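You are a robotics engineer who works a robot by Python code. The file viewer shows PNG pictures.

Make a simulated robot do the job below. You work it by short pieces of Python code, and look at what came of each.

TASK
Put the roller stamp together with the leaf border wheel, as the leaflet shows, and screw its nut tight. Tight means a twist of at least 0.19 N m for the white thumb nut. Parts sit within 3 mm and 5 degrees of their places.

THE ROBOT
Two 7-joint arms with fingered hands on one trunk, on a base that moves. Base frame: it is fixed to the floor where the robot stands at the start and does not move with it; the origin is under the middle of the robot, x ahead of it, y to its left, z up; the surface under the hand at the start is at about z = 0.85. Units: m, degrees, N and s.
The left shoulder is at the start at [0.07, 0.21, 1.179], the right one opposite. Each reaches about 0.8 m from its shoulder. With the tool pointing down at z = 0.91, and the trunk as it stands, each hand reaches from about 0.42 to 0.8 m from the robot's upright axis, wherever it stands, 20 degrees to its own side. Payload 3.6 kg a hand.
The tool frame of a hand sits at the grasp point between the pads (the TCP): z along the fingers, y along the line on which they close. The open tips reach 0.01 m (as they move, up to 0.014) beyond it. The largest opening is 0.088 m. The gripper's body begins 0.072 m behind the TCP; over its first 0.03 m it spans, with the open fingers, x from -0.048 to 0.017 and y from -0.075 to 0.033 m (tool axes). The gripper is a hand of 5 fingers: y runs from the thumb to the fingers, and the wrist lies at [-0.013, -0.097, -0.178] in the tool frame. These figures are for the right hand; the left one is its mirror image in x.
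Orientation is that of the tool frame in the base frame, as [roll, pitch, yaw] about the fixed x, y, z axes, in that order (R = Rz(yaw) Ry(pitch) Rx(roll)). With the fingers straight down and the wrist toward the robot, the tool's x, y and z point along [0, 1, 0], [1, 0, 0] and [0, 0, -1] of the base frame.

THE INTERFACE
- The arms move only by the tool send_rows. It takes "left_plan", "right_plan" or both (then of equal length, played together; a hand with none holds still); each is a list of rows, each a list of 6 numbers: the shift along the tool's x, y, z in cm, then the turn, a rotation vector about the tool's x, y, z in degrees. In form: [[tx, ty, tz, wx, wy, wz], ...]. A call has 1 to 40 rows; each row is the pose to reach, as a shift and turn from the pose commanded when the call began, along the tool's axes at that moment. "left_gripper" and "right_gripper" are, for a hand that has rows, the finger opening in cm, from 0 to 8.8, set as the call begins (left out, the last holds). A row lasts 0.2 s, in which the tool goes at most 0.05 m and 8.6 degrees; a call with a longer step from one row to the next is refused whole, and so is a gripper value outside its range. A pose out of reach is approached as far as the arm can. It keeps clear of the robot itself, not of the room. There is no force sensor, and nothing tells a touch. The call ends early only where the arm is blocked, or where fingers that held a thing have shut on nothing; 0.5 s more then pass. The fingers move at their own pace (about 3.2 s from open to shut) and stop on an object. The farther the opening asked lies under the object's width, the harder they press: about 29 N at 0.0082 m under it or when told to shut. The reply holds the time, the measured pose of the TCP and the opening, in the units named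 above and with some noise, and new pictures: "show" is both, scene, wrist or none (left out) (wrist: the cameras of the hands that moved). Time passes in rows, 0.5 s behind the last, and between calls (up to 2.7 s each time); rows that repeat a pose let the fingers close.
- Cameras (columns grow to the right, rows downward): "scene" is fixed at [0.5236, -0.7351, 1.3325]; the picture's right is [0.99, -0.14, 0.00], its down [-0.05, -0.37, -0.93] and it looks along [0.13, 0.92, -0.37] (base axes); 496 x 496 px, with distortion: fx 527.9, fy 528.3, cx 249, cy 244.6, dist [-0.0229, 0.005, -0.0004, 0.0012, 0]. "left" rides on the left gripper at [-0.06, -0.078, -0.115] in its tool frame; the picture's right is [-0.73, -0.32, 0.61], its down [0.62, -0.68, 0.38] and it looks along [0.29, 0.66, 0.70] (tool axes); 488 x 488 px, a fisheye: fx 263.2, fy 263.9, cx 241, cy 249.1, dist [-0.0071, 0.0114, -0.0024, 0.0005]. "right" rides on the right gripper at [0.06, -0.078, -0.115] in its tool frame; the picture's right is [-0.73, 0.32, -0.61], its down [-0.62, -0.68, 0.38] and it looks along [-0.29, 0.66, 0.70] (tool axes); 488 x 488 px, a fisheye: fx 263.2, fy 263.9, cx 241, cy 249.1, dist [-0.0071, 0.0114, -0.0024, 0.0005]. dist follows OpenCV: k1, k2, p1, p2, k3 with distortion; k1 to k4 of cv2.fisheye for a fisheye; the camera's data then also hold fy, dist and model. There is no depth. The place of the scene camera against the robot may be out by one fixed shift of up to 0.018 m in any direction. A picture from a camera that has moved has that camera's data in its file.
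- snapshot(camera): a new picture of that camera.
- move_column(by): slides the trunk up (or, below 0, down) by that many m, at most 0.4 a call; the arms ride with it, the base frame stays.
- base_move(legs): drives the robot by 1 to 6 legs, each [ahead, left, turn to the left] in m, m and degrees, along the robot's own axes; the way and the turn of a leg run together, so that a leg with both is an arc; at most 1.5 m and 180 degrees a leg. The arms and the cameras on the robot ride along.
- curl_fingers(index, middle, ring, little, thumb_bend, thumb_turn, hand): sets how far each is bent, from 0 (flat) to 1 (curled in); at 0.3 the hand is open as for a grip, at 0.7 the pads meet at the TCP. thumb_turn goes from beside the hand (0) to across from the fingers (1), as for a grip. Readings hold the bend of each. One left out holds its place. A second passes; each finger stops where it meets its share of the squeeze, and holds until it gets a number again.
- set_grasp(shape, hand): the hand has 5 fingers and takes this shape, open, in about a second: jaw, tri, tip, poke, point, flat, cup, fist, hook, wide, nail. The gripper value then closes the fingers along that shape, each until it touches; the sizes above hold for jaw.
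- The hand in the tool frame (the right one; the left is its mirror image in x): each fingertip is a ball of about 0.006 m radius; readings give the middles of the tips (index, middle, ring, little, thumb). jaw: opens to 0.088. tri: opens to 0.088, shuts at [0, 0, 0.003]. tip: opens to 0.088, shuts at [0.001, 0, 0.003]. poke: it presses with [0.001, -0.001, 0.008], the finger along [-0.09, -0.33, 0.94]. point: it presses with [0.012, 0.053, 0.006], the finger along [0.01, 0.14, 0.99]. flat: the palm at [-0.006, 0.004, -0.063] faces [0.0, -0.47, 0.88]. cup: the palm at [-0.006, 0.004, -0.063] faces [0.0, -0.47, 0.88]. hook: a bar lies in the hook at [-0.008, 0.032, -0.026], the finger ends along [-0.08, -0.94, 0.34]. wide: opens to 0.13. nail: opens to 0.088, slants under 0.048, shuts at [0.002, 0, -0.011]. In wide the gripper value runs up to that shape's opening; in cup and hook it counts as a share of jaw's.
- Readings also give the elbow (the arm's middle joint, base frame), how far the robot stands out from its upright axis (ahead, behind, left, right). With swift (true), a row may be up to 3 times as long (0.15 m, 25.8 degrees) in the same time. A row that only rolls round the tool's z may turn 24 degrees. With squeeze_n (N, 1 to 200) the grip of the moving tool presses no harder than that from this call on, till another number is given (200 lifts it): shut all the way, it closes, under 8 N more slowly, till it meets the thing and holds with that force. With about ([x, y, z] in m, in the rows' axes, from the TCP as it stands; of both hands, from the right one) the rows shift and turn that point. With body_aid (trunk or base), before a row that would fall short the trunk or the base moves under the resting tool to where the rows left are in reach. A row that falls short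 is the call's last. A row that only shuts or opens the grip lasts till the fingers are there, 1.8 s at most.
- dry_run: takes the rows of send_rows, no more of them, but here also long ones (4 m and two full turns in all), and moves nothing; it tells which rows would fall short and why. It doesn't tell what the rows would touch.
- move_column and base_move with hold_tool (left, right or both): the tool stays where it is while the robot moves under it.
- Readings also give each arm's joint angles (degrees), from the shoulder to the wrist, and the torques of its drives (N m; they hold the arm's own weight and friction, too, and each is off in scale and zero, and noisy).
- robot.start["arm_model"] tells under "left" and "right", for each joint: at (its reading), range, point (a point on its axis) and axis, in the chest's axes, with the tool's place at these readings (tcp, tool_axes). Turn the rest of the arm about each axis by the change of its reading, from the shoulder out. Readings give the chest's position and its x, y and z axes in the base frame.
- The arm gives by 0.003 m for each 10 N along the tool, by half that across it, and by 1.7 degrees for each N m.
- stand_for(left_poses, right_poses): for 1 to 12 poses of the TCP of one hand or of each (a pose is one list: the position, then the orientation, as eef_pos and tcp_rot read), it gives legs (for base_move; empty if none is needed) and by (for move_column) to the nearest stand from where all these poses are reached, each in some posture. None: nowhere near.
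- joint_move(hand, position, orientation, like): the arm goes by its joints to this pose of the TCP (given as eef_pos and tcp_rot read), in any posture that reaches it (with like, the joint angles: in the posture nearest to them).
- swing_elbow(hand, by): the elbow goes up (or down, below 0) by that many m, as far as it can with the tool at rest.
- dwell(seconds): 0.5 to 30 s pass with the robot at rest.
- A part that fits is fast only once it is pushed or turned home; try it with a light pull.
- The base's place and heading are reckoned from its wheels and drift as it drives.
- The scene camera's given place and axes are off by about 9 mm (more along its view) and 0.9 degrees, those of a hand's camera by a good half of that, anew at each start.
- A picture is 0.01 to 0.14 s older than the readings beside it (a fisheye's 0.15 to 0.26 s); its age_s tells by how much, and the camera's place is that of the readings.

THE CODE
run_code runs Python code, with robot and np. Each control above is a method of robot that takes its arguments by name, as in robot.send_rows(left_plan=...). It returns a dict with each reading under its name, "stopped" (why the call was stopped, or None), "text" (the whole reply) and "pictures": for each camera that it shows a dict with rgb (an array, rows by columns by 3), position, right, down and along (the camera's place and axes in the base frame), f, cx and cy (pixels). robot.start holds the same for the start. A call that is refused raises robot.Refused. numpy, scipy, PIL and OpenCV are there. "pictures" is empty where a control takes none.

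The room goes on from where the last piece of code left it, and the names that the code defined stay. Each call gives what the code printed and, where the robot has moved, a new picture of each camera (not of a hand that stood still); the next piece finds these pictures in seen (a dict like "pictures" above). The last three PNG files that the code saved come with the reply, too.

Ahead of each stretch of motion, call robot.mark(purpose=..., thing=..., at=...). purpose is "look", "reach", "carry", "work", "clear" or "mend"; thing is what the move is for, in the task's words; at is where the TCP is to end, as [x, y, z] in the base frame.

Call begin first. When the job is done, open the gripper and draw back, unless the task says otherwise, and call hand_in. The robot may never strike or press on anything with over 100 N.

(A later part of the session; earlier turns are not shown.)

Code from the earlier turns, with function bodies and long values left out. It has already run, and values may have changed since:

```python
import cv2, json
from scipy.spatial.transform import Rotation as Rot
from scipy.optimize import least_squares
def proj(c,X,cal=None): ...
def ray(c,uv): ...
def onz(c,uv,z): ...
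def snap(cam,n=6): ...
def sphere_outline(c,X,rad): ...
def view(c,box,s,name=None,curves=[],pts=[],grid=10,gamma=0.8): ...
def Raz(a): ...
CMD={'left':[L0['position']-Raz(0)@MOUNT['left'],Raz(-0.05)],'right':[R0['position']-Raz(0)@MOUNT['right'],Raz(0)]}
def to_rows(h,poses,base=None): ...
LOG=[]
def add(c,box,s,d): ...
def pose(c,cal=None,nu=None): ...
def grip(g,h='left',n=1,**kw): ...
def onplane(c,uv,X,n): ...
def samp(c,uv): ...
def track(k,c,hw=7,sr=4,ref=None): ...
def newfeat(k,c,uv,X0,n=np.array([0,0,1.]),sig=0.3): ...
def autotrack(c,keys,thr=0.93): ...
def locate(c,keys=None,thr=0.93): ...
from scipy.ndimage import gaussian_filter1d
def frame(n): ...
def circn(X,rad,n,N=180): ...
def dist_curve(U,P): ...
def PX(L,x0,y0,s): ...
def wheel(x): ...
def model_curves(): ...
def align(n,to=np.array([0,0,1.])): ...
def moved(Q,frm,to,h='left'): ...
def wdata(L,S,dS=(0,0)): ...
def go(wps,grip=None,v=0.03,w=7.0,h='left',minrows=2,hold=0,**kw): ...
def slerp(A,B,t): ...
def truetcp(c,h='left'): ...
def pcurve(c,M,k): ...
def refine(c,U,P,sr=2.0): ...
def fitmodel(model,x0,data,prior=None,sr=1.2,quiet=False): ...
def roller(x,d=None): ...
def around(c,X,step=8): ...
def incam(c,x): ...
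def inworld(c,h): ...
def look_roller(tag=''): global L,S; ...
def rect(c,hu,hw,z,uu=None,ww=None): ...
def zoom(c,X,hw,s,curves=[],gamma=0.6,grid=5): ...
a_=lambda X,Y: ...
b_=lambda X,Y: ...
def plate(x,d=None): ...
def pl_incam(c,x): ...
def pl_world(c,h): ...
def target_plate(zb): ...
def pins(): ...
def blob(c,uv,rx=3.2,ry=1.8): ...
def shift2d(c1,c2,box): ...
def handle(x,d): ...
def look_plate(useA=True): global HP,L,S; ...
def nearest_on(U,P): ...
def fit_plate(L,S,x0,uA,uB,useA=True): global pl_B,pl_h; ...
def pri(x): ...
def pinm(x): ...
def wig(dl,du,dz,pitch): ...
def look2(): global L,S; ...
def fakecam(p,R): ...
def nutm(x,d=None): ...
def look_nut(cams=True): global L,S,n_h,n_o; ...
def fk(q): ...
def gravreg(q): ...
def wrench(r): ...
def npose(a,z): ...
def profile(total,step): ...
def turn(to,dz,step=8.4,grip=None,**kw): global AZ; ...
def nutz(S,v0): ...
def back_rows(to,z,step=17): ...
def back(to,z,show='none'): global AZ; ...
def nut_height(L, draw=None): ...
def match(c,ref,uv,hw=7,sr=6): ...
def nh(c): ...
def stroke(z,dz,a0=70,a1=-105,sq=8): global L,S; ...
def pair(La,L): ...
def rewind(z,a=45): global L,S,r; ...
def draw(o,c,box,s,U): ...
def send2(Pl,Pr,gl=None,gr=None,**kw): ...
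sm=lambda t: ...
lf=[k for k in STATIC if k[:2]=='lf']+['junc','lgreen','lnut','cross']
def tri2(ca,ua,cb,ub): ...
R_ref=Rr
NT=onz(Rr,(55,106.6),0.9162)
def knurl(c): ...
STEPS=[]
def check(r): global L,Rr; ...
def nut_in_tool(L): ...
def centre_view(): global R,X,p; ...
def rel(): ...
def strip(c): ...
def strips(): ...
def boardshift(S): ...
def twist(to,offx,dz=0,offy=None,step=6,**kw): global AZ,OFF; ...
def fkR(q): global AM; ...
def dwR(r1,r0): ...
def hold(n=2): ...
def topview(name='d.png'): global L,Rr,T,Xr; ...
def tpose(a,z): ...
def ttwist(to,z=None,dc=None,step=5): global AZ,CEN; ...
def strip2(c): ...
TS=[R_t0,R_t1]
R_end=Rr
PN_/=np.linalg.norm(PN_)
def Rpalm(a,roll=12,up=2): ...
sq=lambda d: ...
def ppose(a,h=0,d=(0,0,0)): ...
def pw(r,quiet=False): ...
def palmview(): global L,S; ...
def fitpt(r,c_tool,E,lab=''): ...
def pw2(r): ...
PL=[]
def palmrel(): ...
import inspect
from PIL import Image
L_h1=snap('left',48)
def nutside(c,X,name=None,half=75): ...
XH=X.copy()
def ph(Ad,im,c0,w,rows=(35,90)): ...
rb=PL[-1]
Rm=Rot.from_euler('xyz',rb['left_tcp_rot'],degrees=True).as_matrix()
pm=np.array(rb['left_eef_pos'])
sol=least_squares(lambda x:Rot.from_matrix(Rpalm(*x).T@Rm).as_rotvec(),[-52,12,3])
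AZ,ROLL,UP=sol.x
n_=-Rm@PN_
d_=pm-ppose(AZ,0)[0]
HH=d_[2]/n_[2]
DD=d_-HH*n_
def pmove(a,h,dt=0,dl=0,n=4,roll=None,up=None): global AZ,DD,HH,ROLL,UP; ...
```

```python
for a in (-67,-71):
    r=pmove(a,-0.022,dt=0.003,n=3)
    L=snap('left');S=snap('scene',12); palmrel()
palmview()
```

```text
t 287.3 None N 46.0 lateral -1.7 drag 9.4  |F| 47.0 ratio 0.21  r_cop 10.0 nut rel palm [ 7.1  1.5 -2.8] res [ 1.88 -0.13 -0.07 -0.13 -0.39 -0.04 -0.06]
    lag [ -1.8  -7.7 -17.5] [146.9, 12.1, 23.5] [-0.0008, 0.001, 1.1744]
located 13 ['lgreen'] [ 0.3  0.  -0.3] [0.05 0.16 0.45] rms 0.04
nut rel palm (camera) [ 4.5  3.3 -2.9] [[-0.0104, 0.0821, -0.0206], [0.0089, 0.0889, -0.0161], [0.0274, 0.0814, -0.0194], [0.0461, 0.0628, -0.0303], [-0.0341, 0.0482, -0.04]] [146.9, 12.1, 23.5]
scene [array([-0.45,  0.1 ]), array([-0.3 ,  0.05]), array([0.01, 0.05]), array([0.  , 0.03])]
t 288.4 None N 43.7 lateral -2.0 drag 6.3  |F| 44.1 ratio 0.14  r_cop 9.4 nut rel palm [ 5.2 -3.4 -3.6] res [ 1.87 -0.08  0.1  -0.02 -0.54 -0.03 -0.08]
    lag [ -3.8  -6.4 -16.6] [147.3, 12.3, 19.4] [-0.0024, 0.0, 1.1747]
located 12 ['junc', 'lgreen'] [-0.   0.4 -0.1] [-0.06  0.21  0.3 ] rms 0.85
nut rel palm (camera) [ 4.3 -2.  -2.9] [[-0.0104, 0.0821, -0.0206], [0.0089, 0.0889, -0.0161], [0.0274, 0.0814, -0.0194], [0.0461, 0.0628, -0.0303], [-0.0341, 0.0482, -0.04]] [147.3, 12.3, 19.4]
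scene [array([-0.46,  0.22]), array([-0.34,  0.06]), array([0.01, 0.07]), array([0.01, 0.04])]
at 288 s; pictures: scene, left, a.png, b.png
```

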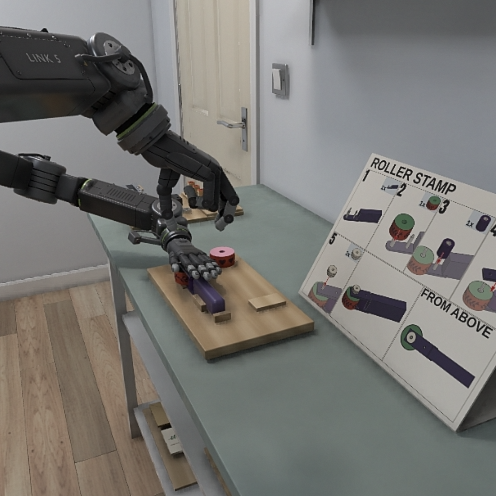

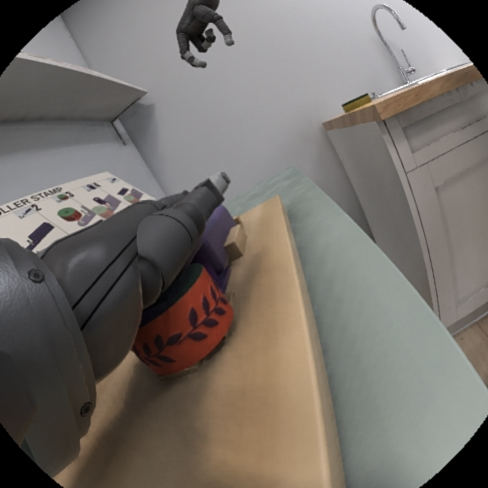

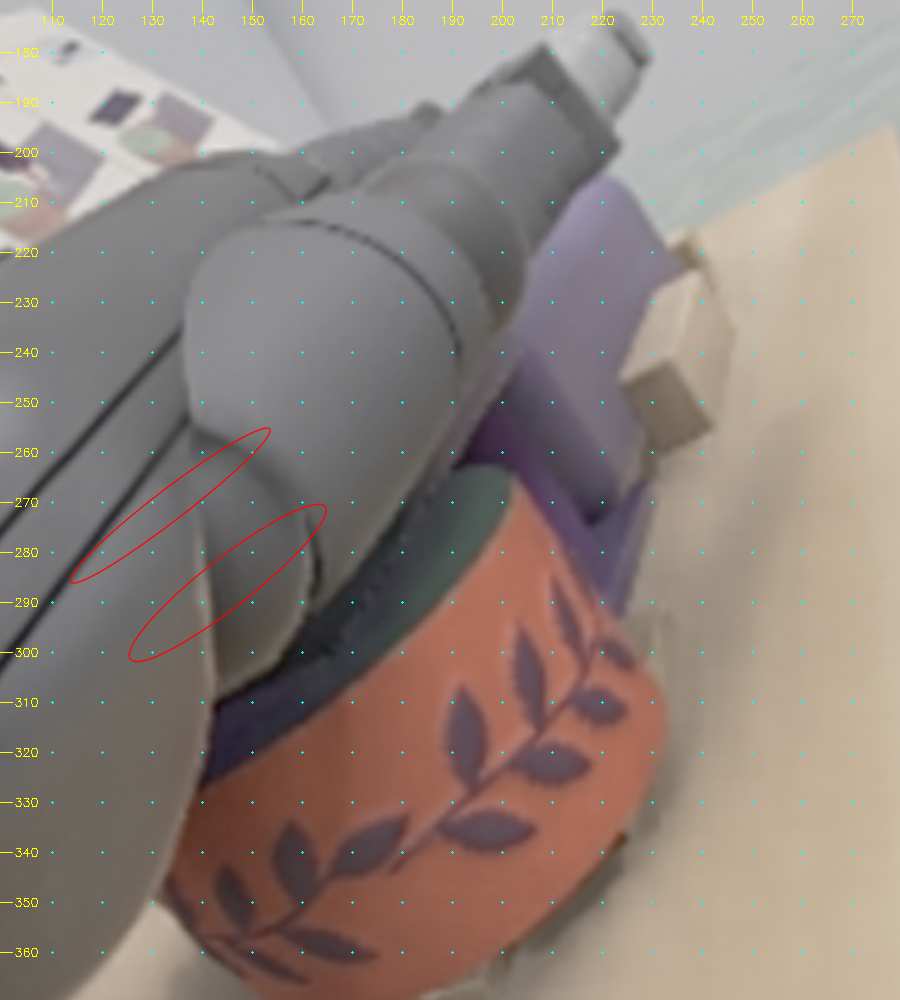

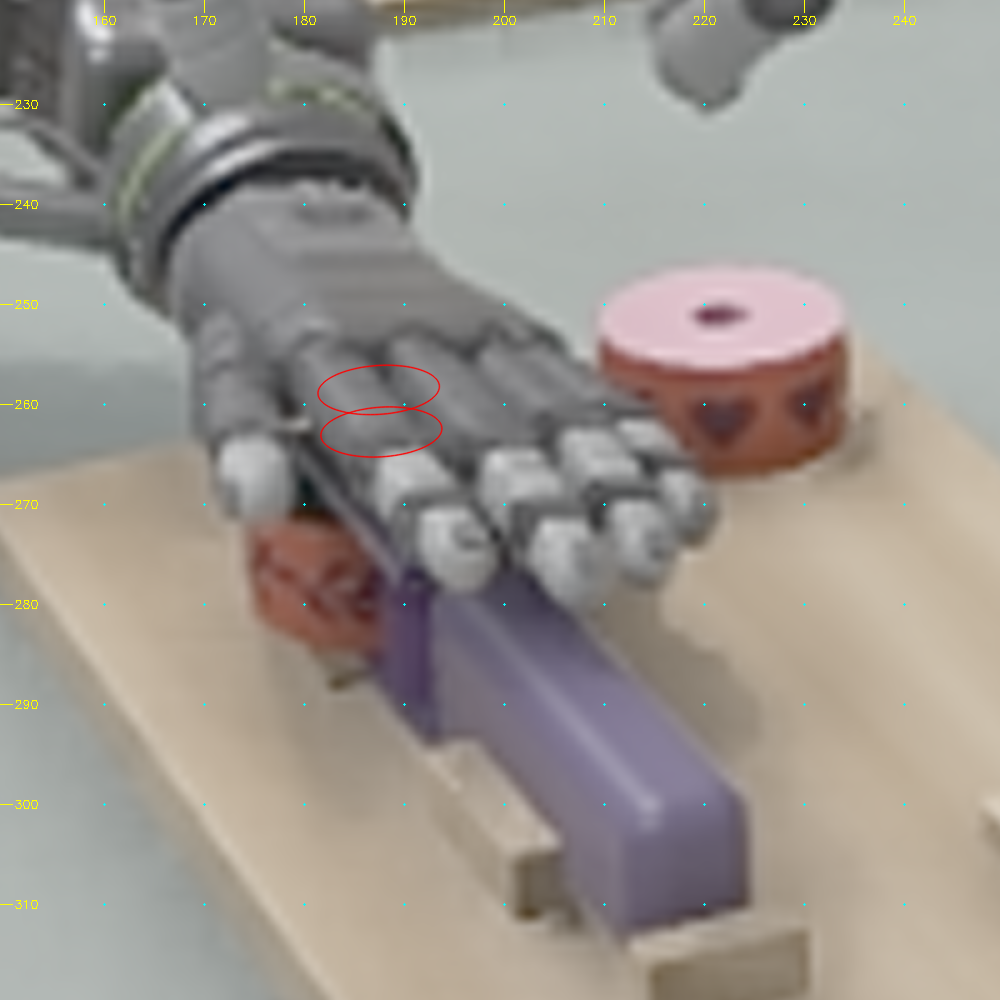

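```python
P_=[ppose(AZ,-0.010,DD*0.85),ppose(AZ,0.006,DD*0.75),ppose(-63,0.026,DD*0.4),ppose(-52,0.035)]
robot.mark(purpose='clear',thing='white thumb nut',at=[float(v) for v in P_[-1][0]])
r=go(P_,v=0.012,show='none'); AZ=-52;HH=0.035;DD=np.zeros(3); pw2(r)
L_h2=snap('left',48); locate(L_h2,lf,0.85)
u,sc=match(L_h2,L_h1,(201,301),8,8); print(u,sc)
X=onz(L_h2,proj(L_h1,XH)[0]+u-[201,301],0.9162); print(X,XH)
g1=nutside(L_h1,XH)[2]; g2=nutside(L_h2,X)[2]
Image.fromarray(np.r_[g1,g2]).save('a.png')
Image.fromarray(np.c_['1',view(L_h1,(175,280,240,340),8),view(L_h2,(175,280,240,340),8)] if False else np.concatenate([view(L_h1,(175,280,240,340),8),view(L_h2,(175,280,240,340),8)],1)).save('b.png')
```

```text
t 291.2 stopped None cmd [0.543  0.1847 0.9   ] pos [0.5424, 0.1842, 0.8977] [147.6, 14.7, 37.9] w 0.0001
   tips [[-0.0104, 0.0821, -0.0206], [0.0089, 0.0889, -0.0161], [0.0274, 0.0814, -0.0194], [0.0461, 0.0628, -0.0303], [-0.0341, 0.0482, -0.04]] bend [0.0, 0.0, 0.01, 0.01, 0.32, 0.0]
   tq [10.01, 4.34, 5.98, 1.62, 0.35, 0.18, -0.06] q [45.1, 60.4, -62.9, 93.3, 138.3, -27.8, -62.0]
t 291.2 None N 0.1 lateral 0.1 drag 0.9  |F| 0.9 ratio 0.91  r_cop 11.8 nut rel palm [ 3.5 11.4 34.7] res [-0.29 -0.25  0.22 -0.39  0.12 -0.03 -0.03]
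located 15 ['junc', 'lgreen'] [-0.1  0.5 -0.5] [0.01 0.16 0.  ] rms 0.09
[201.75 295.75] 0.97530514
[0.5434 0.2046 0.9162] [0.5442 0.2054 0.9162]
at 291 s; pictures: scene, left, a.png, b.png
```

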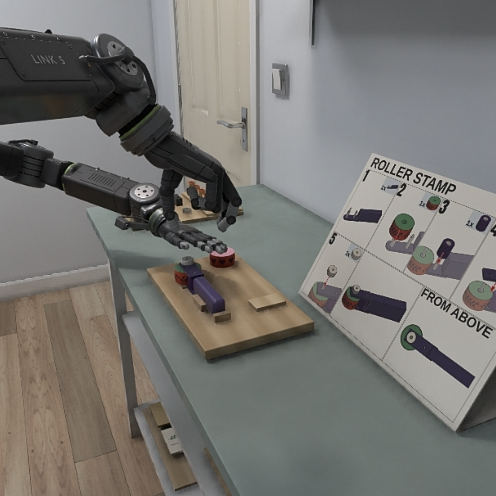

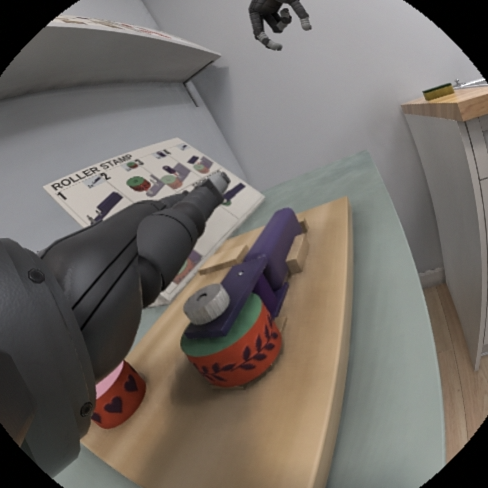

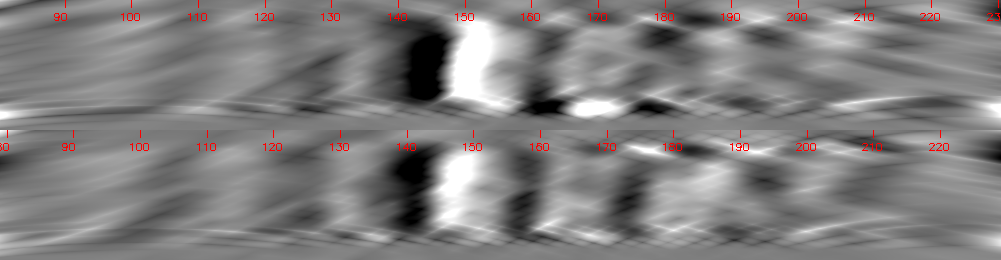

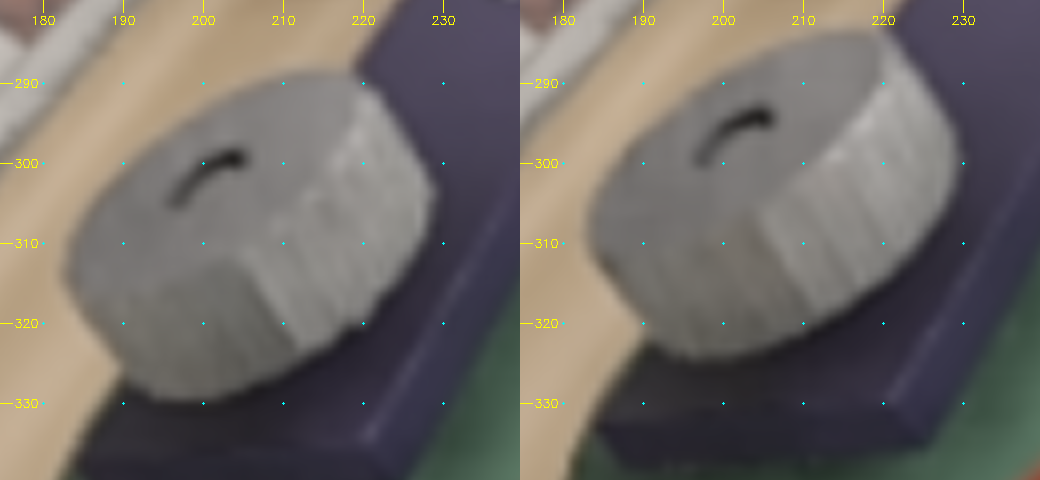

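```python
def topim(c,X):
    g=np.arange(-0.007,0.00701,0.00005); cam=pose(c)[1]; e=(X-cam)*[1,1,0]; e/=np.linalg.norm(e); f=np.array([e[1],-e[0],0])
    im=np.stack([samp(c,proj(c,X-v*e+g[:,None]*f)).mean(1) for v in g]); el=np.degrees(np.arctan2(cam[2]-X[2],np.linalg.norm((cam-X)[:2])))
    lin=(im/255)**2.2; bg=np.median(np.r_[lin[0],lin[-1],lin[:,0],lin[:,-1]]); print('elev',el.round(1),'dark area mm2',(np.sum(1-lin/bg)*0.0025).round(2),'centre column mm',(np.sum(1-lin[:,110:170].mean(1)/bg)*0.05).round(2))
    return np.clip((im-40)*2.5,0,255).astype(np.uint8)
XH2=X.copy()
Image.fromarray(np.c_[topim(L_h1,XH),topim(L_h2,XH2)]).resize((1124,562)).save('a.png')
```

```text
elev 22.7 dark area mm2 27.0 centre column mm 3.61
elev 21.7 dark area mm2 21.46 centre column mm 3.65
at 291 s; pictures: a.png
```

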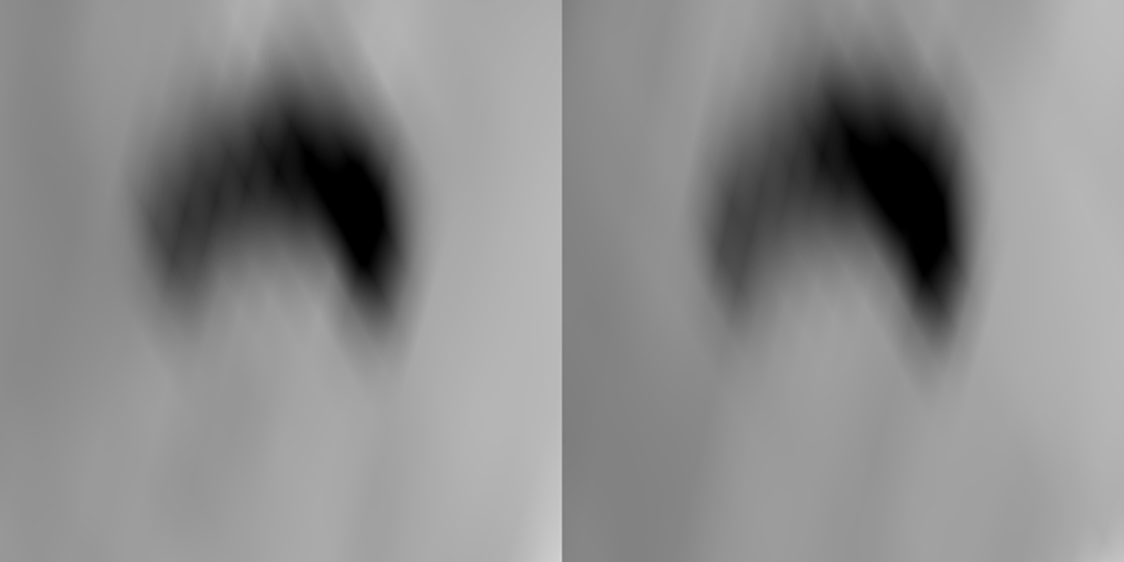

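```python
for r_,p_,R_ in LOG:
    if r_['time']>150 and 'left_fingertips' in r_:
        t=np.array(r_['left_fingertips'])*1000
        print(r_['time'],r_['left_shape'],'yaw',r_['left_tcp_rot'][2],'z',r_['left_eef_pos'][2],'I',t[0].round(1),'M',t[1].round(1),'T',t[4].round(1),'w',r_['left_width'],'F',(wrench(r_)[0][:3]@R_).round(1),'Tz',wrench(r_)[0][5].round(2))
print(PL[-1].keys())
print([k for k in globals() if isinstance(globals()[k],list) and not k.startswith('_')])
```

```text
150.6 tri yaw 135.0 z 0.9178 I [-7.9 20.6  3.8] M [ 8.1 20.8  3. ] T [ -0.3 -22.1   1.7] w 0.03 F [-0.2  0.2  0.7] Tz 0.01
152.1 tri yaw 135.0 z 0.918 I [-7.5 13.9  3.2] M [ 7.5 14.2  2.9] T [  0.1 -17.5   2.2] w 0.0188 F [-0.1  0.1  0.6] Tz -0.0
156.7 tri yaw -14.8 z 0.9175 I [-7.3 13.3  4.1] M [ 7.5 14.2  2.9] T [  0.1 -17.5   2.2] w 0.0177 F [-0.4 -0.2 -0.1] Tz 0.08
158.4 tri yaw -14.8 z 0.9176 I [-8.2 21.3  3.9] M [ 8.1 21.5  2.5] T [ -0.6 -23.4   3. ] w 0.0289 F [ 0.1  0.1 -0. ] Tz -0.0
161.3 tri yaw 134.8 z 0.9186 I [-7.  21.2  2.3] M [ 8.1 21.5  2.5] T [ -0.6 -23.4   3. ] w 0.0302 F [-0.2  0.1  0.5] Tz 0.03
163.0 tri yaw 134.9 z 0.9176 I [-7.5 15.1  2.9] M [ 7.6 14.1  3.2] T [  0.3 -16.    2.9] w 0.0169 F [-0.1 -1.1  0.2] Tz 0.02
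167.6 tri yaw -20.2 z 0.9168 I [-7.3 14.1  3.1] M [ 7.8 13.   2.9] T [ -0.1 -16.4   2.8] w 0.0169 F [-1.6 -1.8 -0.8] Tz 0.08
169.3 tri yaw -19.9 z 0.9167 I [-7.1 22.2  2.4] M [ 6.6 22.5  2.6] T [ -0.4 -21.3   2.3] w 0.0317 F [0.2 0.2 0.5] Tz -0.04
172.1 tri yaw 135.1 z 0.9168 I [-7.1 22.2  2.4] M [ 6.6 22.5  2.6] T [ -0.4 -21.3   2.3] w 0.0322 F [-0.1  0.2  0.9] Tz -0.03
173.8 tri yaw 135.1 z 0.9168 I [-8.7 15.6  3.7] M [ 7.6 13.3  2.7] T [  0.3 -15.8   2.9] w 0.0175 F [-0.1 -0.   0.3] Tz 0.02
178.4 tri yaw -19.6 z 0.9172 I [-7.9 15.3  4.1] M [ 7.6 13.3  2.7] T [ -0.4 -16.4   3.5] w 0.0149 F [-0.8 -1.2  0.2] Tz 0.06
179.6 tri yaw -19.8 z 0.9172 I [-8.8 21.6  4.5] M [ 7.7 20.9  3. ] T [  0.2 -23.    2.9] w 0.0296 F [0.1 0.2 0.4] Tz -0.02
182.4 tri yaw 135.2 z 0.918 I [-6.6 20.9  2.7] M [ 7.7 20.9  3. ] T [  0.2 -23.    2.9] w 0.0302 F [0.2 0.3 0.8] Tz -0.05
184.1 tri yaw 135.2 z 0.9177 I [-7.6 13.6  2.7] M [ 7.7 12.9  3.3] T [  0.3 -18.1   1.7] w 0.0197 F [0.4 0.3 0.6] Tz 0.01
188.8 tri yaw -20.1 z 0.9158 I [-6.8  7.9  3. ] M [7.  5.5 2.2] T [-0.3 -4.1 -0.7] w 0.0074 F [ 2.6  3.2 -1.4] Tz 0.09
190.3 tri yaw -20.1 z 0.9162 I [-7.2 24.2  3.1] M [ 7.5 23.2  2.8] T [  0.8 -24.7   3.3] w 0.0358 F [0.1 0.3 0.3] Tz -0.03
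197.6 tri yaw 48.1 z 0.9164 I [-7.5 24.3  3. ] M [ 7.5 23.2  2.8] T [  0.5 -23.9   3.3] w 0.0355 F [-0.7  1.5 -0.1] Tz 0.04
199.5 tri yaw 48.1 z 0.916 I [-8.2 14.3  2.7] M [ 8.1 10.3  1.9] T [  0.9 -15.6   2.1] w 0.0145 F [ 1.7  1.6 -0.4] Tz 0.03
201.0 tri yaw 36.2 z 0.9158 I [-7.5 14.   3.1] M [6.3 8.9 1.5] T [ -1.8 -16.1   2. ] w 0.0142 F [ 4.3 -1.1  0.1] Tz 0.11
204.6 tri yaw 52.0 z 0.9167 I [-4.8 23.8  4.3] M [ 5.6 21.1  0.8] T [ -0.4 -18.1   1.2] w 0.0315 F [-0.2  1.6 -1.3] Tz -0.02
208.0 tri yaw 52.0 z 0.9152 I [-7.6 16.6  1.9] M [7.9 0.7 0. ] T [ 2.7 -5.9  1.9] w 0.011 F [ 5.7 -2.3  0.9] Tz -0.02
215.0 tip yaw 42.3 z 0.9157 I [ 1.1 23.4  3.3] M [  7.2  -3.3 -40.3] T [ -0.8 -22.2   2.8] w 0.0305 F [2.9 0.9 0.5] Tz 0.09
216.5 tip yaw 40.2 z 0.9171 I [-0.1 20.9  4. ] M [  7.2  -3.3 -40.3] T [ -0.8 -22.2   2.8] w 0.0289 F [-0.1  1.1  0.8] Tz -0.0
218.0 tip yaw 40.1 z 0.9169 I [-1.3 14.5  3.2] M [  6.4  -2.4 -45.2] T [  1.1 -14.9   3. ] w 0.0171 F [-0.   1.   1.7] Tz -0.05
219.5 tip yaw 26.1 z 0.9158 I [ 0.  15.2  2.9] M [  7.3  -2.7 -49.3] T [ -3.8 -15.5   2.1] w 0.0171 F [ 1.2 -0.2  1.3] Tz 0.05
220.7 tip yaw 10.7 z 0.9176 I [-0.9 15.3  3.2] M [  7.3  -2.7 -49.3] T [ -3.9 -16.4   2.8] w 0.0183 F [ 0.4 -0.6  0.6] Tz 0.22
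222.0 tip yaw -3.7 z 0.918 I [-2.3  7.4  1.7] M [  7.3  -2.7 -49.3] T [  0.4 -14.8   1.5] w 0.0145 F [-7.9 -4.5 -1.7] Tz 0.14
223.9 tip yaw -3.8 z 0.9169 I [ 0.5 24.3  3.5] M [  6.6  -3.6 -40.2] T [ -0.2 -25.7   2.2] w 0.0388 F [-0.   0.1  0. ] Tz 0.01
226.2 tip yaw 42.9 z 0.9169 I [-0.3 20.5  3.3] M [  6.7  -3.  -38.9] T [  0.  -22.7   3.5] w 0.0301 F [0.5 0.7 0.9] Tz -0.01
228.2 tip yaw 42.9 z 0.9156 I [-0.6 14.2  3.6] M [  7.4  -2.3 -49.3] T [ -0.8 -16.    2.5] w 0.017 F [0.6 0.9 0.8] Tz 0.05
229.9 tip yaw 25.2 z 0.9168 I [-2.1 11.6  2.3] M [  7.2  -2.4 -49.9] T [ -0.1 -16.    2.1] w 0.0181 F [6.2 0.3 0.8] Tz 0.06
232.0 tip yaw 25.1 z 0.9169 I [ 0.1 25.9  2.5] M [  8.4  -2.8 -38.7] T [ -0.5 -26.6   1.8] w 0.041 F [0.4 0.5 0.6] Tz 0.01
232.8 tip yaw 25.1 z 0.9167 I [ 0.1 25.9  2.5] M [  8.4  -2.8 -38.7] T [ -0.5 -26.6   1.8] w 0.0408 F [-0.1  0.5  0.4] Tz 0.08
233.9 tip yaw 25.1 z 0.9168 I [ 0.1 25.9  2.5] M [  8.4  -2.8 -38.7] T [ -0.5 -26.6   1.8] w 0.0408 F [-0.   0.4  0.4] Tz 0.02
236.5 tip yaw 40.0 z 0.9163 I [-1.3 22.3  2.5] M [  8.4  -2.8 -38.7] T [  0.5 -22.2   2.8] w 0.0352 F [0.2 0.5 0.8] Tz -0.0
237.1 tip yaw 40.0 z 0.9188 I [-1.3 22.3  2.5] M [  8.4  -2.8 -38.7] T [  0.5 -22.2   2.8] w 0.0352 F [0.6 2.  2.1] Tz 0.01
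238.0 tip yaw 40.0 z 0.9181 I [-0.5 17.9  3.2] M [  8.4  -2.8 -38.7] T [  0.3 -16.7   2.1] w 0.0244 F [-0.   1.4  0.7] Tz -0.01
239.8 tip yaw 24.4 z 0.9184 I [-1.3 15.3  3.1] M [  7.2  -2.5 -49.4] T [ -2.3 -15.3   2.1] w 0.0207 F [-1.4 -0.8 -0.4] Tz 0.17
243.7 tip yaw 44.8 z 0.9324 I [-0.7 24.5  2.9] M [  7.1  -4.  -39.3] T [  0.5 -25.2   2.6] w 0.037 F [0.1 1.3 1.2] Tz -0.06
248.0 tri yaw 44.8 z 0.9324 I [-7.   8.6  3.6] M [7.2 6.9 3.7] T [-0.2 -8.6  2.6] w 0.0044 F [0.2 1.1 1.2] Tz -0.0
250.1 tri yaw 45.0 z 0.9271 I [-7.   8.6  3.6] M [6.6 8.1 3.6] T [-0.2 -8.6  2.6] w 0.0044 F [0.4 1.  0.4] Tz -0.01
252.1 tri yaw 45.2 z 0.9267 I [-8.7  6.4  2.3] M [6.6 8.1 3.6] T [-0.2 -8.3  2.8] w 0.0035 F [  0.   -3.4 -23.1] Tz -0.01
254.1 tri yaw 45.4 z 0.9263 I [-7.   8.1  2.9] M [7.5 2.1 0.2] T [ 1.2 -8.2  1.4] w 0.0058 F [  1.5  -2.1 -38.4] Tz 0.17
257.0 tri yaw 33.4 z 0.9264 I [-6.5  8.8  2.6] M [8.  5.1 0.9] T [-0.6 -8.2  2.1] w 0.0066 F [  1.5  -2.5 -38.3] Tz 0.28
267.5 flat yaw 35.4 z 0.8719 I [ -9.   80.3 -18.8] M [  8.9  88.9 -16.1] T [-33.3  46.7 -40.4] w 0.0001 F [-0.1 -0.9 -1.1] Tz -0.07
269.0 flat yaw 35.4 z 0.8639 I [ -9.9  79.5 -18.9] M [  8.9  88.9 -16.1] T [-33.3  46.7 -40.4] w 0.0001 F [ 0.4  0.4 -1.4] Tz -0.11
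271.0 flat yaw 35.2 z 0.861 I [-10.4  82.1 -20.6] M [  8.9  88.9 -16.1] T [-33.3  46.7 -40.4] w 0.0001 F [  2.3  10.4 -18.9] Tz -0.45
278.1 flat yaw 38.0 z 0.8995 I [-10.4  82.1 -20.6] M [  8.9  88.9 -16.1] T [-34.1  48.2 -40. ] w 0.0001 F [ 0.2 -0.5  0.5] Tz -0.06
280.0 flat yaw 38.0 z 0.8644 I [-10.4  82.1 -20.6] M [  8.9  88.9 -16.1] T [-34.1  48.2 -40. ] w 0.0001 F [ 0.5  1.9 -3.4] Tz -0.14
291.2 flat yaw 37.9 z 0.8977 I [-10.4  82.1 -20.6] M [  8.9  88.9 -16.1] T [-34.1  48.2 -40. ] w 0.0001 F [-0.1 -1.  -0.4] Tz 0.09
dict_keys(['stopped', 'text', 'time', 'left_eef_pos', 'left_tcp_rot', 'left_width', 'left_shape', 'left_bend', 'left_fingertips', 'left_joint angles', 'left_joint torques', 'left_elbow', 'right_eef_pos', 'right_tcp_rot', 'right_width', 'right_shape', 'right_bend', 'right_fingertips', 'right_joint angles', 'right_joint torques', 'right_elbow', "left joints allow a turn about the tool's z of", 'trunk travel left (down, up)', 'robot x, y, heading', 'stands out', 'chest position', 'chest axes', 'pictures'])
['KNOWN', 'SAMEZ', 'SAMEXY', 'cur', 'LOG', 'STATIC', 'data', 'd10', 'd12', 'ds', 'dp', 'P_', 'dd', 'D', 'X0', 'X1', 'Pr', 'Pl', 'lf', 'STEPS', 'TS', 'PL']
at 291 s; pictures: none, as the robot has not moved
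```

```python
for a,r_,L_,R_ in STEPS:
    t=np.array(r_['left_fingertips'])*1000; w=wrench(r_)[0]
    print(a,r_['time'],r_['left_shape'],r_['left_tcp_rot'][2],'T',t[4].round(1),'I',t[0].round(1),'F',w[:3].round(1),'Tz',w[5].round(2),end=' | '); 
    try: strip2(R_)
    except Exception as e: print(e)
print(len(TS), type(TS[0]))
for r_ in PL:
    pw2(r_); print('      ',r_['left_tcp_rot'],r_['left_fingertips'][4],r_['chest position'],r_['chest axes'][2])
```

```text
-42 199.5 tri 48.1 T [  0.9 -15.6   2.1] I [-8.2 14.3  2.7] F [2.3 0.2 0.4] Tz 0.03 | corner [ 17.   125.25] knurl phase 0.6 amp 1017
-54 201.0 tri 36.2 T [ -1.8 -16.1   2. ] I [-7.5 14.   3.1] F [ 2.9  3.4 -0.1] Tz 0.11 | corner [ 15.75 126.5 ] knurl phase 0.1 amp 1192
-54 201.9 fingers 36.2 T [  0.1 -13.1   1.6] I [-5.6 18.1  4.2] F [-2.5  6.1  3.7] Tz 0.11 | corner [ 19.   124.75] knurl phase 0.6 amp 1237
-38 204.6 tri 52.0 T [ -0.4 -18.1   1.2] I [-4.8 23.8  4.3] F [ 1.1 -1.2  1.3] Tz -0.02 | corner [ 19.   123.75] knurl phase 1.0 amp 896
-38 208.0 tri 52.0 T [ 2.7 -5.9  1.9] I [-7.6 16.6  1.9] F [ 1.7  6.  -0.9] Tz -0.02 | corner [ 16.   127.25] knurl phase 2.0 amp 919
-38 208.9 tip 51.8 T [  0.4 -47.2   2.4] I [-1.2 48.   2.4] F [ 0.9 -0.9 -1.1] Tz -0.02 | corner [ 17.   125.75] knurl phase 2.6 amp 964
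-48 215.0 tip 42.3 T [ -0.8 -22.2   2.8] I [ 1.1 23.4  3.3] F [ 2.7  1.2 -0.5] Tz 0.09 | corner [ 12.5  129.25] knurl phase 0.6 amp 828
-50 216.5 tip 40.2 T [ -0.8 -22.2   2.8] I [-0.1 20.9  4. ] F [ 0.7 -0.9 -0.8] Tz -0.0 | corner [ 13.   128.75] knurl phase 1.3 amp 991
-50 218.0 tip 40.1 T [  1.1 -14.9   3. ] I [-1.3 14.5  3.2] F [ 0.6 -0.8 -1.7] Tz -0.05 | corner [ 13.  128.5] knurl phase 2.9 amp 988
-64 219.5 tip 26.1 T [ -3.8 -15.5   2.1] I [ 0.  15.2  2.9] F [ 1.   0.7 -1.3] Tz 0.05 | corner [ 13.   128.75] knurl phase 1.3 amp 1044
-80 220.7 tip 10.7 T [ -3.9 -16.4   2.8] I [-0.9 15.3  3.2] F [ 0.3  0.7 -0.6] Tz 0.22 | corner [ 16.25 126.5 ] knurl phase -3.6 amp 1493
-94 222.0 tip -3.7 T [  0.4 -14.8   1.5] I [-2.3  7.4  1.7] F [-7.6  5.1  1.7] Tz 0.14 | corner [ 29.25 118.  ] knurl phase 5.6 amp 15
-94 223.9 tip -3.8 T [ -0.2 -25.7   2.2] I [ 0.5 24.3  3.5] F [-0.  -0.1 -0. ] Tz 0.01 | corner [ 28.  118.5] knurl phase -6.0 amp 746
-47 226.2 tip 42.9 T [  0.  -22.7   3.5] I [-0.3 20.5  3.3] F [ 0.8 -0.2 -0.9] Tz -0.01 | corner [ 27.75 118.75] knurl phase -7.8 amp 1127
-47 228.2 tip 42.9 T [ -0.8 -16.    2.5] I [-0.6 14.2  3.6] F [ 1.1 -0.3 -0.8] Tz 0.05 | corner [ 27.25 118.5 ] knurl phase -6.4 amp 1090
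-65 229.9 tip 25.2 T [ -0.1 -16.    2.1] I [-2.1 11.6  2.3] F [ 5.7  2.3 -0.8] Tz 0.06 | corner [ 18.   124.75] knurl phase 6.0 amp 888
-65 230.7 tip 25.0 T [ 3.1 -2.5 -0.1] I [-0.7  3.9  1.7] F [ 4.7 -1.9  0.3] Tz 0.05 | corner [ 13.   127.75] knurl phase 7.4 amp 981
-50 236.5 tip 40.0 T [  0.5 -22.2   2.8] I [-1.3 22.3  2.5] F [ 0.5 -0.3 -0.8] Tz -0.0 | corner [ 15.25 126.5 ] knurl phase -5.8 amp 1059
-50 237.1 tip 40.0 T [  0.5 -22.2   2.8] I [-1.3 22.3  2.5] F [ 1.7 -1.1 -2.1] Tz 0.01 | corner [ 15.25 126.5 ] knurl phase -5.8 amp 1099
-50 238.0 tip 40.0 T [  0.3 -16.7   2.1] I [-0.5 17.9  3.2] F [ 0.9 -1.1 -0.7] Tz -0.01 | corner [ 15.  126.5] knurl phase -5.1 amp 1204
-50 238.5 tip 40.0 T [ -0.5 -15.1   2.5] I [-0.1 16.9  2.7] F [ 1.  -2.1 -1.3] Tz 0.03 | corner [ 15.  126.5] knurl phase -5.2 amp 1098
-66 240.8 tip 24.0 T [ -1.1 -12.5   1.6] I [-0.3 13.   3.8] F [-7.4 -3.3  0.2] Tz 0.05 | corner [ 20.75 121.  ] knurl phase -1.6 amp 605
4 <class 'dict'>
t 272.3 None N 38.7 lateral 0.2 drag -2.8  |F| 38.8 ratio 0.08  r_cop 10.3 nut rel palm [ 1.2  1.7 -3.4] res [ 1.26  0.07 -0.34  0.1  -0.29 -0.   -0.05]
       [148.6, 10.7, 35.3] [-0.0333, 0.0467, -0.0404] [0.0004, -0.0009, 1.1755] [-0.0007, -0.0004, 1.0]
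t 273.7 None N 40.4 lateral -0.5 drag 6.4  |F| 40.9 ratio 0.16  r_cop 9.9 nut rel palm [ 0.6 -2.4 -1.5] res [ 0.77  0.14  0.11  0.24 -0.38  0.01 -0.06]
       [148.2, 10.7, 29.6] [-0.0333, 0.0467, -0.0404] [-0.0009, 0.0017, 1.1755] [-0.0015, 0.001, 1.0]
t 275.5 None N 36.1 lateral -3.0 drag 9.7  |F| 37.4 ratio 0.27  r_cop 2.6 nut rel palm [ 3.4 -4.  -4. ] res [ 1.7  -0.23  0.15 -0.17 -0.47 -0.04 -0.24]
       [147.6, 10.5, 21.6] [-0.0342, 0.0476, -0.0394] [-0.0012, 0.002, 1.1755] [-0.0019, 0.0013, 1.0]
t 281.4 None N 38.7 lateral 0.1 drag -1.4  |F| 38.7 ratio 0.04  r_cop 9.1 nut rel palm [ 6.8 11.2 -1.4] res [ 0.91  0.13 -0.69  0.18 -0.18  0.03 -0.09]
       [148.5, 12.4, 38.1] [-0.0341, 0.0482, -0.04] [-0.0008, 0.0009, 1.1749] [-0.0006, -0.0001, 1.0]
t 282.6 stopped in row 4 (left hand): the arm was blocked; the commanded pose is now the measured one N 8.1 lateral -2.0 drag 2.8  |F| 8.6 ratio 0.38  r_cop 15.3 nut rel palm [ 4.8  8.1 -1.2] res [ 0.3   0.1  -0.23  0.09 -0.03  0.01  0.02]
       [149.0, 11.2, 37.7] [-0.0341, 0.0482, -0.04] [0.0019, -0.0, 1.1733] [0.0024, 0.0004, 1.0]
t 284.1 None N 46.5 lateral -0.3 drag 3.8  |F| 46.6 ratio 0.08  r_cop 9.2 nut rel palm [ 6.9  7.8 -2. ] res [ 0.78  0.21 -0.61  0.3  -0.29  0.06 -0.1 ]
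       [147.8, 12.7, 37.3] [-0.0341, 0.0482, -0.04] [-0.003, 0.0007, 1.1762] [-0.0023, 0.0006, 1.0]
t 285.2 None N 44.3 lateral -0.4 drag 9.9  |F| 45.5 ratio 0.24  r_cop 10.1 nut rel palm [ 6.   7.  -2.9] res [ 0.61 -0.12  0.21 -0.14 -0.08 -0.04 -0.06]
       [147.3, 12.4, 32.7] [-0.0341, 0.0482, -0.04] [-0.0043, 0.0036, 1.1744] [-0.0024, 0.0017, 1.0]
t 286.2 None N 45.5 lateral -1.6 drag 13.8  |F| 47.7 ratio 0.31  r_cop 9.5 nut rel palm [ 7.2  6.6 -3.1] res [ 1.67 -0.15 -0.17 -0.16 -0.26 -0.05 -0.07]
       [146.9, 12.4, 28.0] [-0.0341, 0.0482, -0.04] [-0.0043, 0.0027, 1.1743] [-0.0028, 0.0022, 1.0]
t 287.3 None N 46.0 lateral -1.7 drag 9.4  |F| 47.0 ratio 0.21  r_cop 10.0 nut rel palm [ 7.1  1.5 -2.8] res [ 1.88 -0.13 -0.07 -0.13 -0.39 -0.04 -0.06]
       [146.9, 12.1, 23.5] [-0.0341, 0.0482, -0.04] [-0.0008, 0.001, 1.1744] [-0.0023, 0.0018, 1.0]
t 288.4 None N 43.7 lateral -2.0 drag 6.3  |F| 44.1 ratio 0.14  r_cop 9.4 nut rel palm [ 5.2 -3.4 -3.6] res [ 1.87 -0.08  0.1  -0.02 -0.54 -0.03 -0.08]
       [147.3, 12.3, 19.4] [-0.0341, 0.0482, -0.04] [-0.0024, 0.0, 1.1747] [-0.0017, 0.0012, 1.0]
at 291 s; pictures: none, as the robot has not moved
```

```python
from scipy.ndimage import gaussian_filter
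def topmap(c,X,gain=25):
    g=np.arange(-0.0125,0.01251,0.0000625)
    im=np.stack([samp(c,proj(c,X+np.c_[g,-v+0*g,0*g])) for v in g]).astype(float)
    xx,yy=np.meshgrid(g,g); rr=np.hypot(xx,yy); m=(rr>0.0055)&(rr<0.0102)
    I=im.mean(2); A=np.c_[np.ones(m.sum()),xx[m],yy[m]]; co=np.linalg.lstsq(A,I[m],rcond=None)[0]
    return np.clip((I-(co[0]+co[1]*xx+co[2]*yy))*gain+128,0,255).astype(np.uint8)
o=np.c_[topmap(L_h1,XH),topmap(L_h2,XH2)]
Image.fromarray(o).save('a.png')
ims=[]
for i in (7,8,9,10,12,13):
    c=STEPS[i][3]; u=proj(R_ref,NT)[0]+ (match(c,R_ref,(20,124),6,12)[0]-[20,124])
    a=c['rgb'][int(u[1])-18:int(u[1])+22,int(u[0])-20:int(u[0])+20].astype(float)
    a=cv2.resize(a,(320,320),interpolation=cv2.INTER_CUBIC); ims.append(np.clip((a-np.percentile(a,85))*3+170,0,255).astype(np.uint8))
Image.fromarray(np.r_[np.concatenate(ims[:3],1),np.concatenate(ims[3:],1)]).save('b.png')
ims=[view(STEPS[i][2],(205,260,285,340),4,gamma=0.9,grid=100) for i in (7,8,9,10,12,13)]
Image.fromarray(np.r_[np.concatenate(ims[:3],1),np.concatenate(ims[3:],1)]).save('c.png')
```

```text
at 291 s; pictures: a.png, b.png, c.png
```

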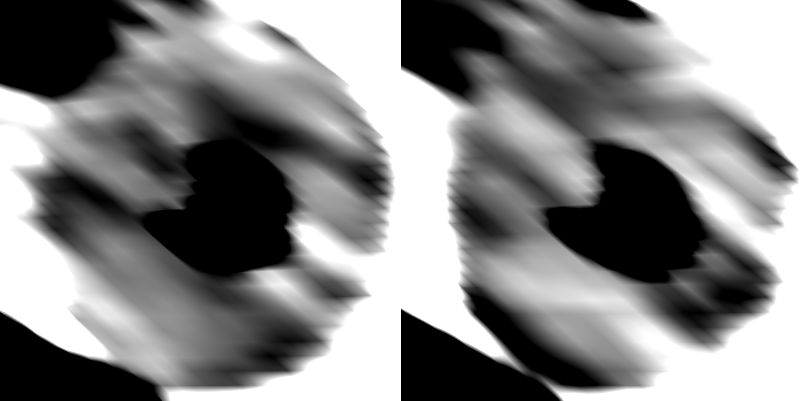

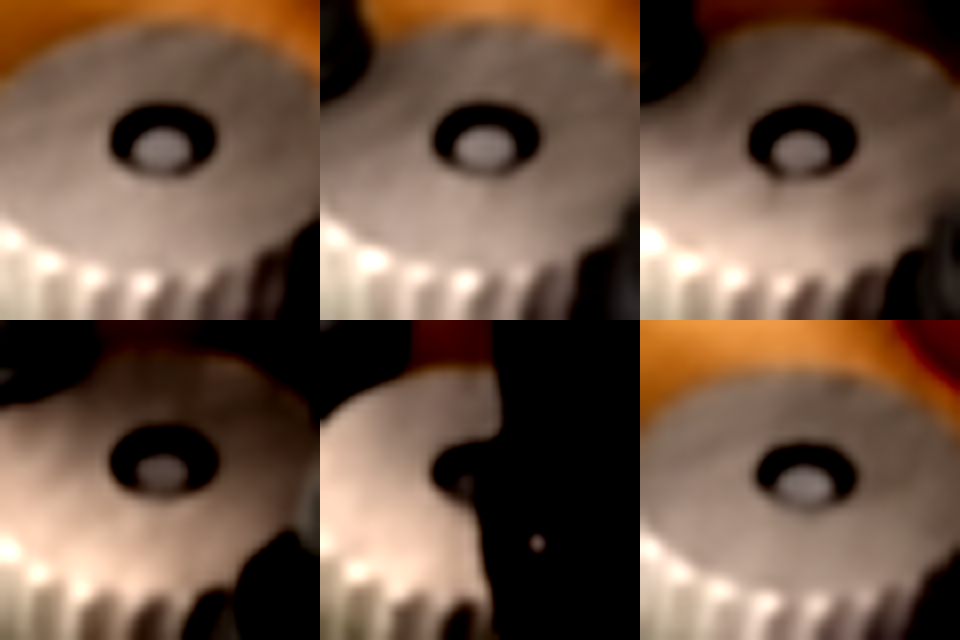

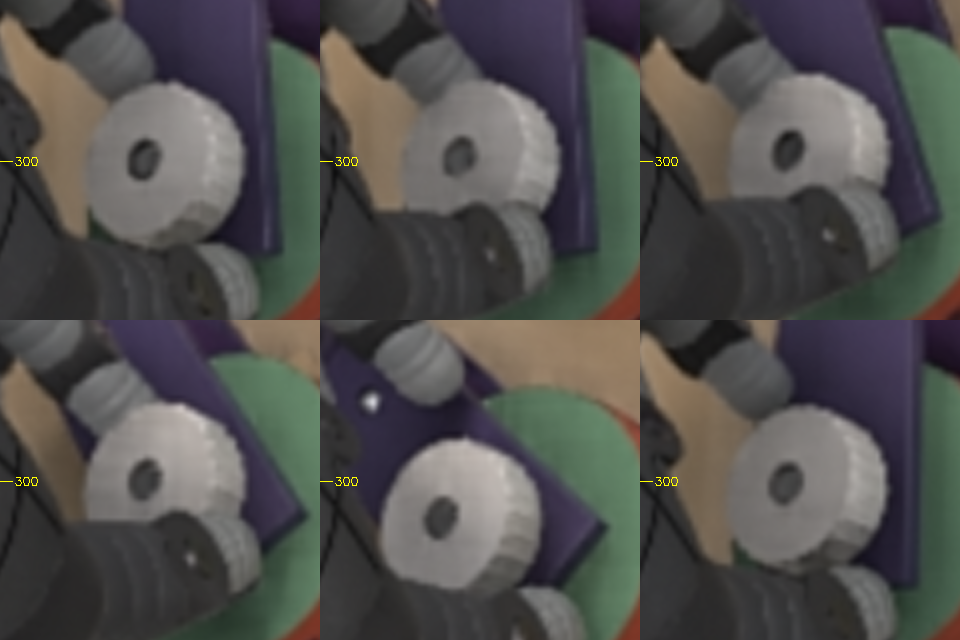

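```python
def polar(c):
    uB,sc=match(c,R_ref,(20,124),6,12)
    X=NT+onz(R_ref,uB,0.904)-onz(R_ref,(20,124),0.904)+[-0.0006,-0.0002,0]
    A=np.radians(np.arange(360)); rs=np.linspace(0.0052,0.0098,14)
    im=np.log(np.stack([samp(c,proj(R_ref,X+np.c_[q*np.cos(A),q*np.sin(A),0*A])).mean(1) for q in rs])+1)
    im=im-gaussian_filter1d(im,18,axis=1,mode='wrap'); return np.clip(im,-0.02,0.02)
pics={i:STEPS[i][3] for i in (5,6,7,13,17,18)}; pics['ref']=R_ref; pics['end']=R_end
PO={k:polar(c) for k,c in pics.items()}
def xc(a,b):
    s=np.array([np.sum(np.roll(a,k,1)*b) for k in range(-180,180)])/np.sqrt(np.sum(a*a)*np.sum(b*b)); 
    pk=[k for k in range(1,359) if s[k]>s[k-1] and s[k]>s[k+1]]; pk.sort(key=lambda k:-s[k]); return [(k-180,round(float(s[k]),2)) for k in pk[:3]]
for a,b in [('ref',5),(5,7),(6,7),(7,13),(13,17),(17,18),(7,17),(17,'end'),('ref','end')]: print(a,b,xc(PO[a],PO[b]))
o=np.concatenate([np.r_[PO[k],np.full((1,360),0.02)] for k in ('ref',5,6,7,13,17,18,'end')]); Image.fromarray(((o+0.02)/0.04*255).astype(np.uint8)).resize((1080,960),Image.BICUBIC).save('a.png')
```

```text
ref 5 [(3, 0.48), (44, 0.17), (-163, 0.13)]
5 7 [(-30, 0.37), (-9, 0.3), (19, 0.24)]
6 7 [(4, 0.48), (-37, 0.2), (34, 0.19)]
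7 13 [(20, 0.46), (-46, 0.16), (53, 0.12)]
13 17 [(-20, 0.38), (12, 0.26), (166, 0.14)]
17 18 [(0, 0.62), (-55, 0.22), (59, 0.09)]
7 17 [(-6, 0.4), (23, 0.39), (70, 0.08)]
17 end [(-34, 0.39), (-1, 0.36), (24, 0.2)]
ref end [(7, 0.44), (-18, 0.3), (174, 0.15)]
at 291 s; pictures: a.png
```

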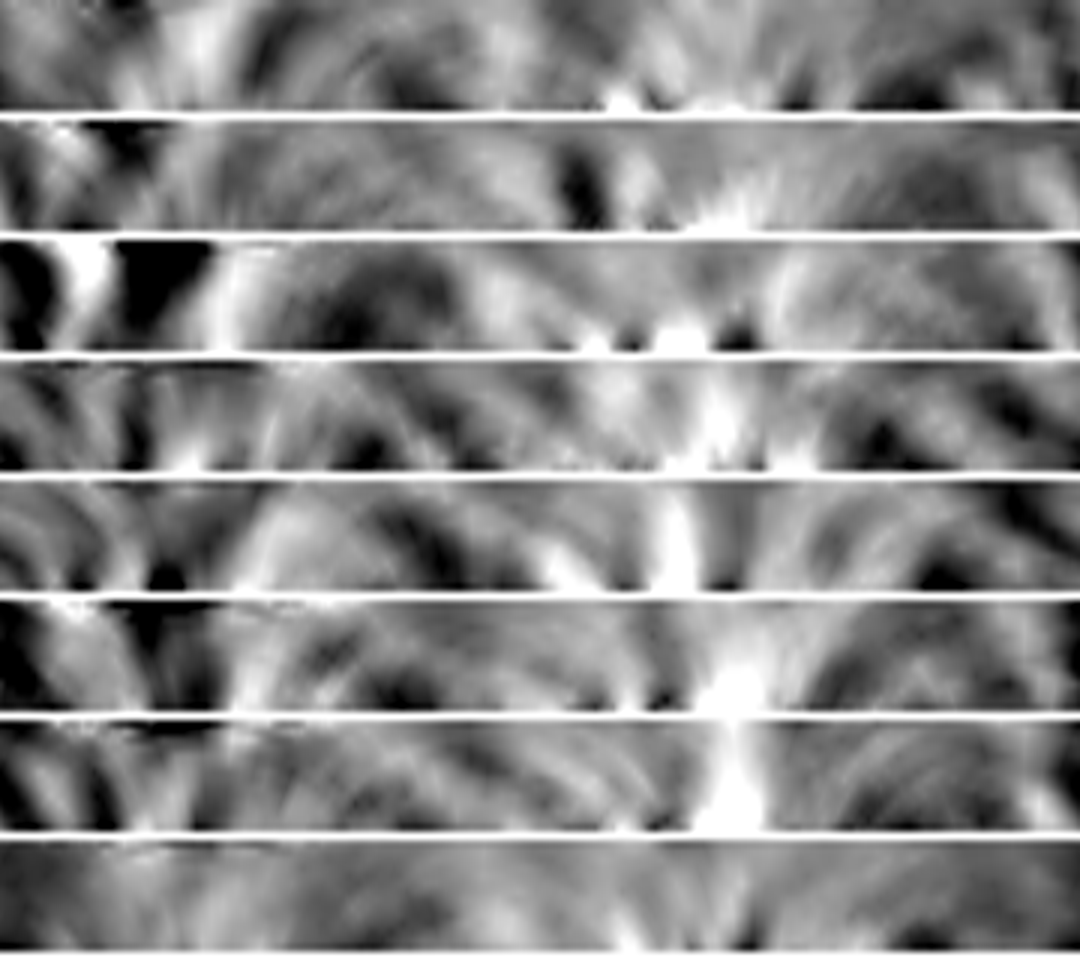

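```python
Image.fromarray(np.concatenate([view(R_ref,(0,0,244,244),2,gamma=0.5,grid=500),view(R_end,(0,0,244,244),2,gamma=0.5,grid=500)],1)).save('a.png')
S_h2=snap('scene',48)
view(S_h2,(105,95,255,270),6,'b.png',gamma=0.45,grid=10)
view(L_h2,(0,150,250,400),4,'c.png',gamma=0.5,grid=20)
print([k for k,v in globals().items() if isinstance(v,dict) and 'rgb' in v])
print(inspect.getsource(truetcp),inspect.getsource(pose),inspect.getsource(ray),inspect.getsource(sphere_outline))
```

```text
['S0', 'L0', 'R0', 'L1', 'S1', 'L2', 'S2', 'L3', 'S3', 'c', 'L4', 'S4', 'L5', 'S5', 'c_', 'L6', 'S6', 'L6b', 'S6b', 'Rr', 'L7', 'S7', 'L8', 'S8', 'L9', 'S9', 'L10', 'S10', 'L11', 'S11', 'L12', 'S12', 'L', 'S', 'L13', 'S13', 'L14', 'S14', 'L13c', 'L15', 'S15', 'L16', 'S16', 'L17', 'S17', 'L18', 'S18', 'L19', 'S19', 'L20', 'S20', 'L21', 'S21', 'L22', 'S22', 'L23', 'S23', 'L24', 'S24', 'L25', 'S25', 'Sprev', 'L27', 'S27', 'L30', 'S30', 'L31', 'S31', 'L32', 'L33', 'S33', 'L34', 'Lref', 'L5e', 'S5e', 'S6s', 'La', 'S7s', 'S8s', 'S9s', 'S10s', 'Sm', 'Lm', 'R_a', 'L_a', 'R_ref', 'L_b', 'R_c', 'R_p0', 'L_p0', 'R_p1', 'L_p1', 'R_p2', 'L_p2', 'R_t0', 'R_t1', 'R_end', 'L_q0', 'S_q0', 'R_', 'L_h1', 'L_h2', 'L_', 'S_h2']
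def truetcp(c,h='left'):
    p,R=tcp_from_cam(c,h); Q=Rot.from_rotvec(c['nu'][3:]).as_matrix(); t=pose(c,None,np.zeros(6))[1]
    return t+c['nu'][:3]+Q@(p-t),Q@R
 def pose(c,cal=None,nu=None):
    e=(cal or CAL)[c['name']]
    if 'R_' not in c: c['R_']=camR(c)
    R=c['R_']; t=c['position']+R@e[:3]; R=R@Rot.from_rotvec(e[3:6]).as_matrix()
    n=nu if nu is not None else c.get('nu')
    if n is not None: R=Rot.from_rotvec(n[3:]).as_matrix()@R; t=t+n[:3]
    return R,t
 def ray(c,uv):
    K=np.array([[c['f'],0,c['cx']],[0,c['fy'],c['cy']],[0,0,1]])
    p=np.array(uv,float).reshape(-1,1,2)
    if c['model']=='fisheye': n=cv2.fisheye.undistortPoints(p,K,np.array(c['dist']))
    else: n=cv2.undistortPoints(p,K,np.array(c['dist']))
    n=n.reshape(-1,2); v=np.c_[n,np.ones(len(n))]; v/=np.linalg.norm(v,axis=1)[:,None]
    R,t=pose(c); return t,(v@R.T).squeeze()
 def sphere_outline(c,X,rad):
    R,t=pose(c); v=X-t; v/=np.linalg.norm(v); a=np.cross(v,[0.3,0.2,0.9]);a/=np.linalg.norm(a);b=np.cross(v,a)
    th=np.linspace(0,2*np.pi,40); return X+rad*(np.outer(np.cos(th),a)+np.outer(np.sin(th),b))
at 291 s; pictures: a.png, b.png, c.png
```

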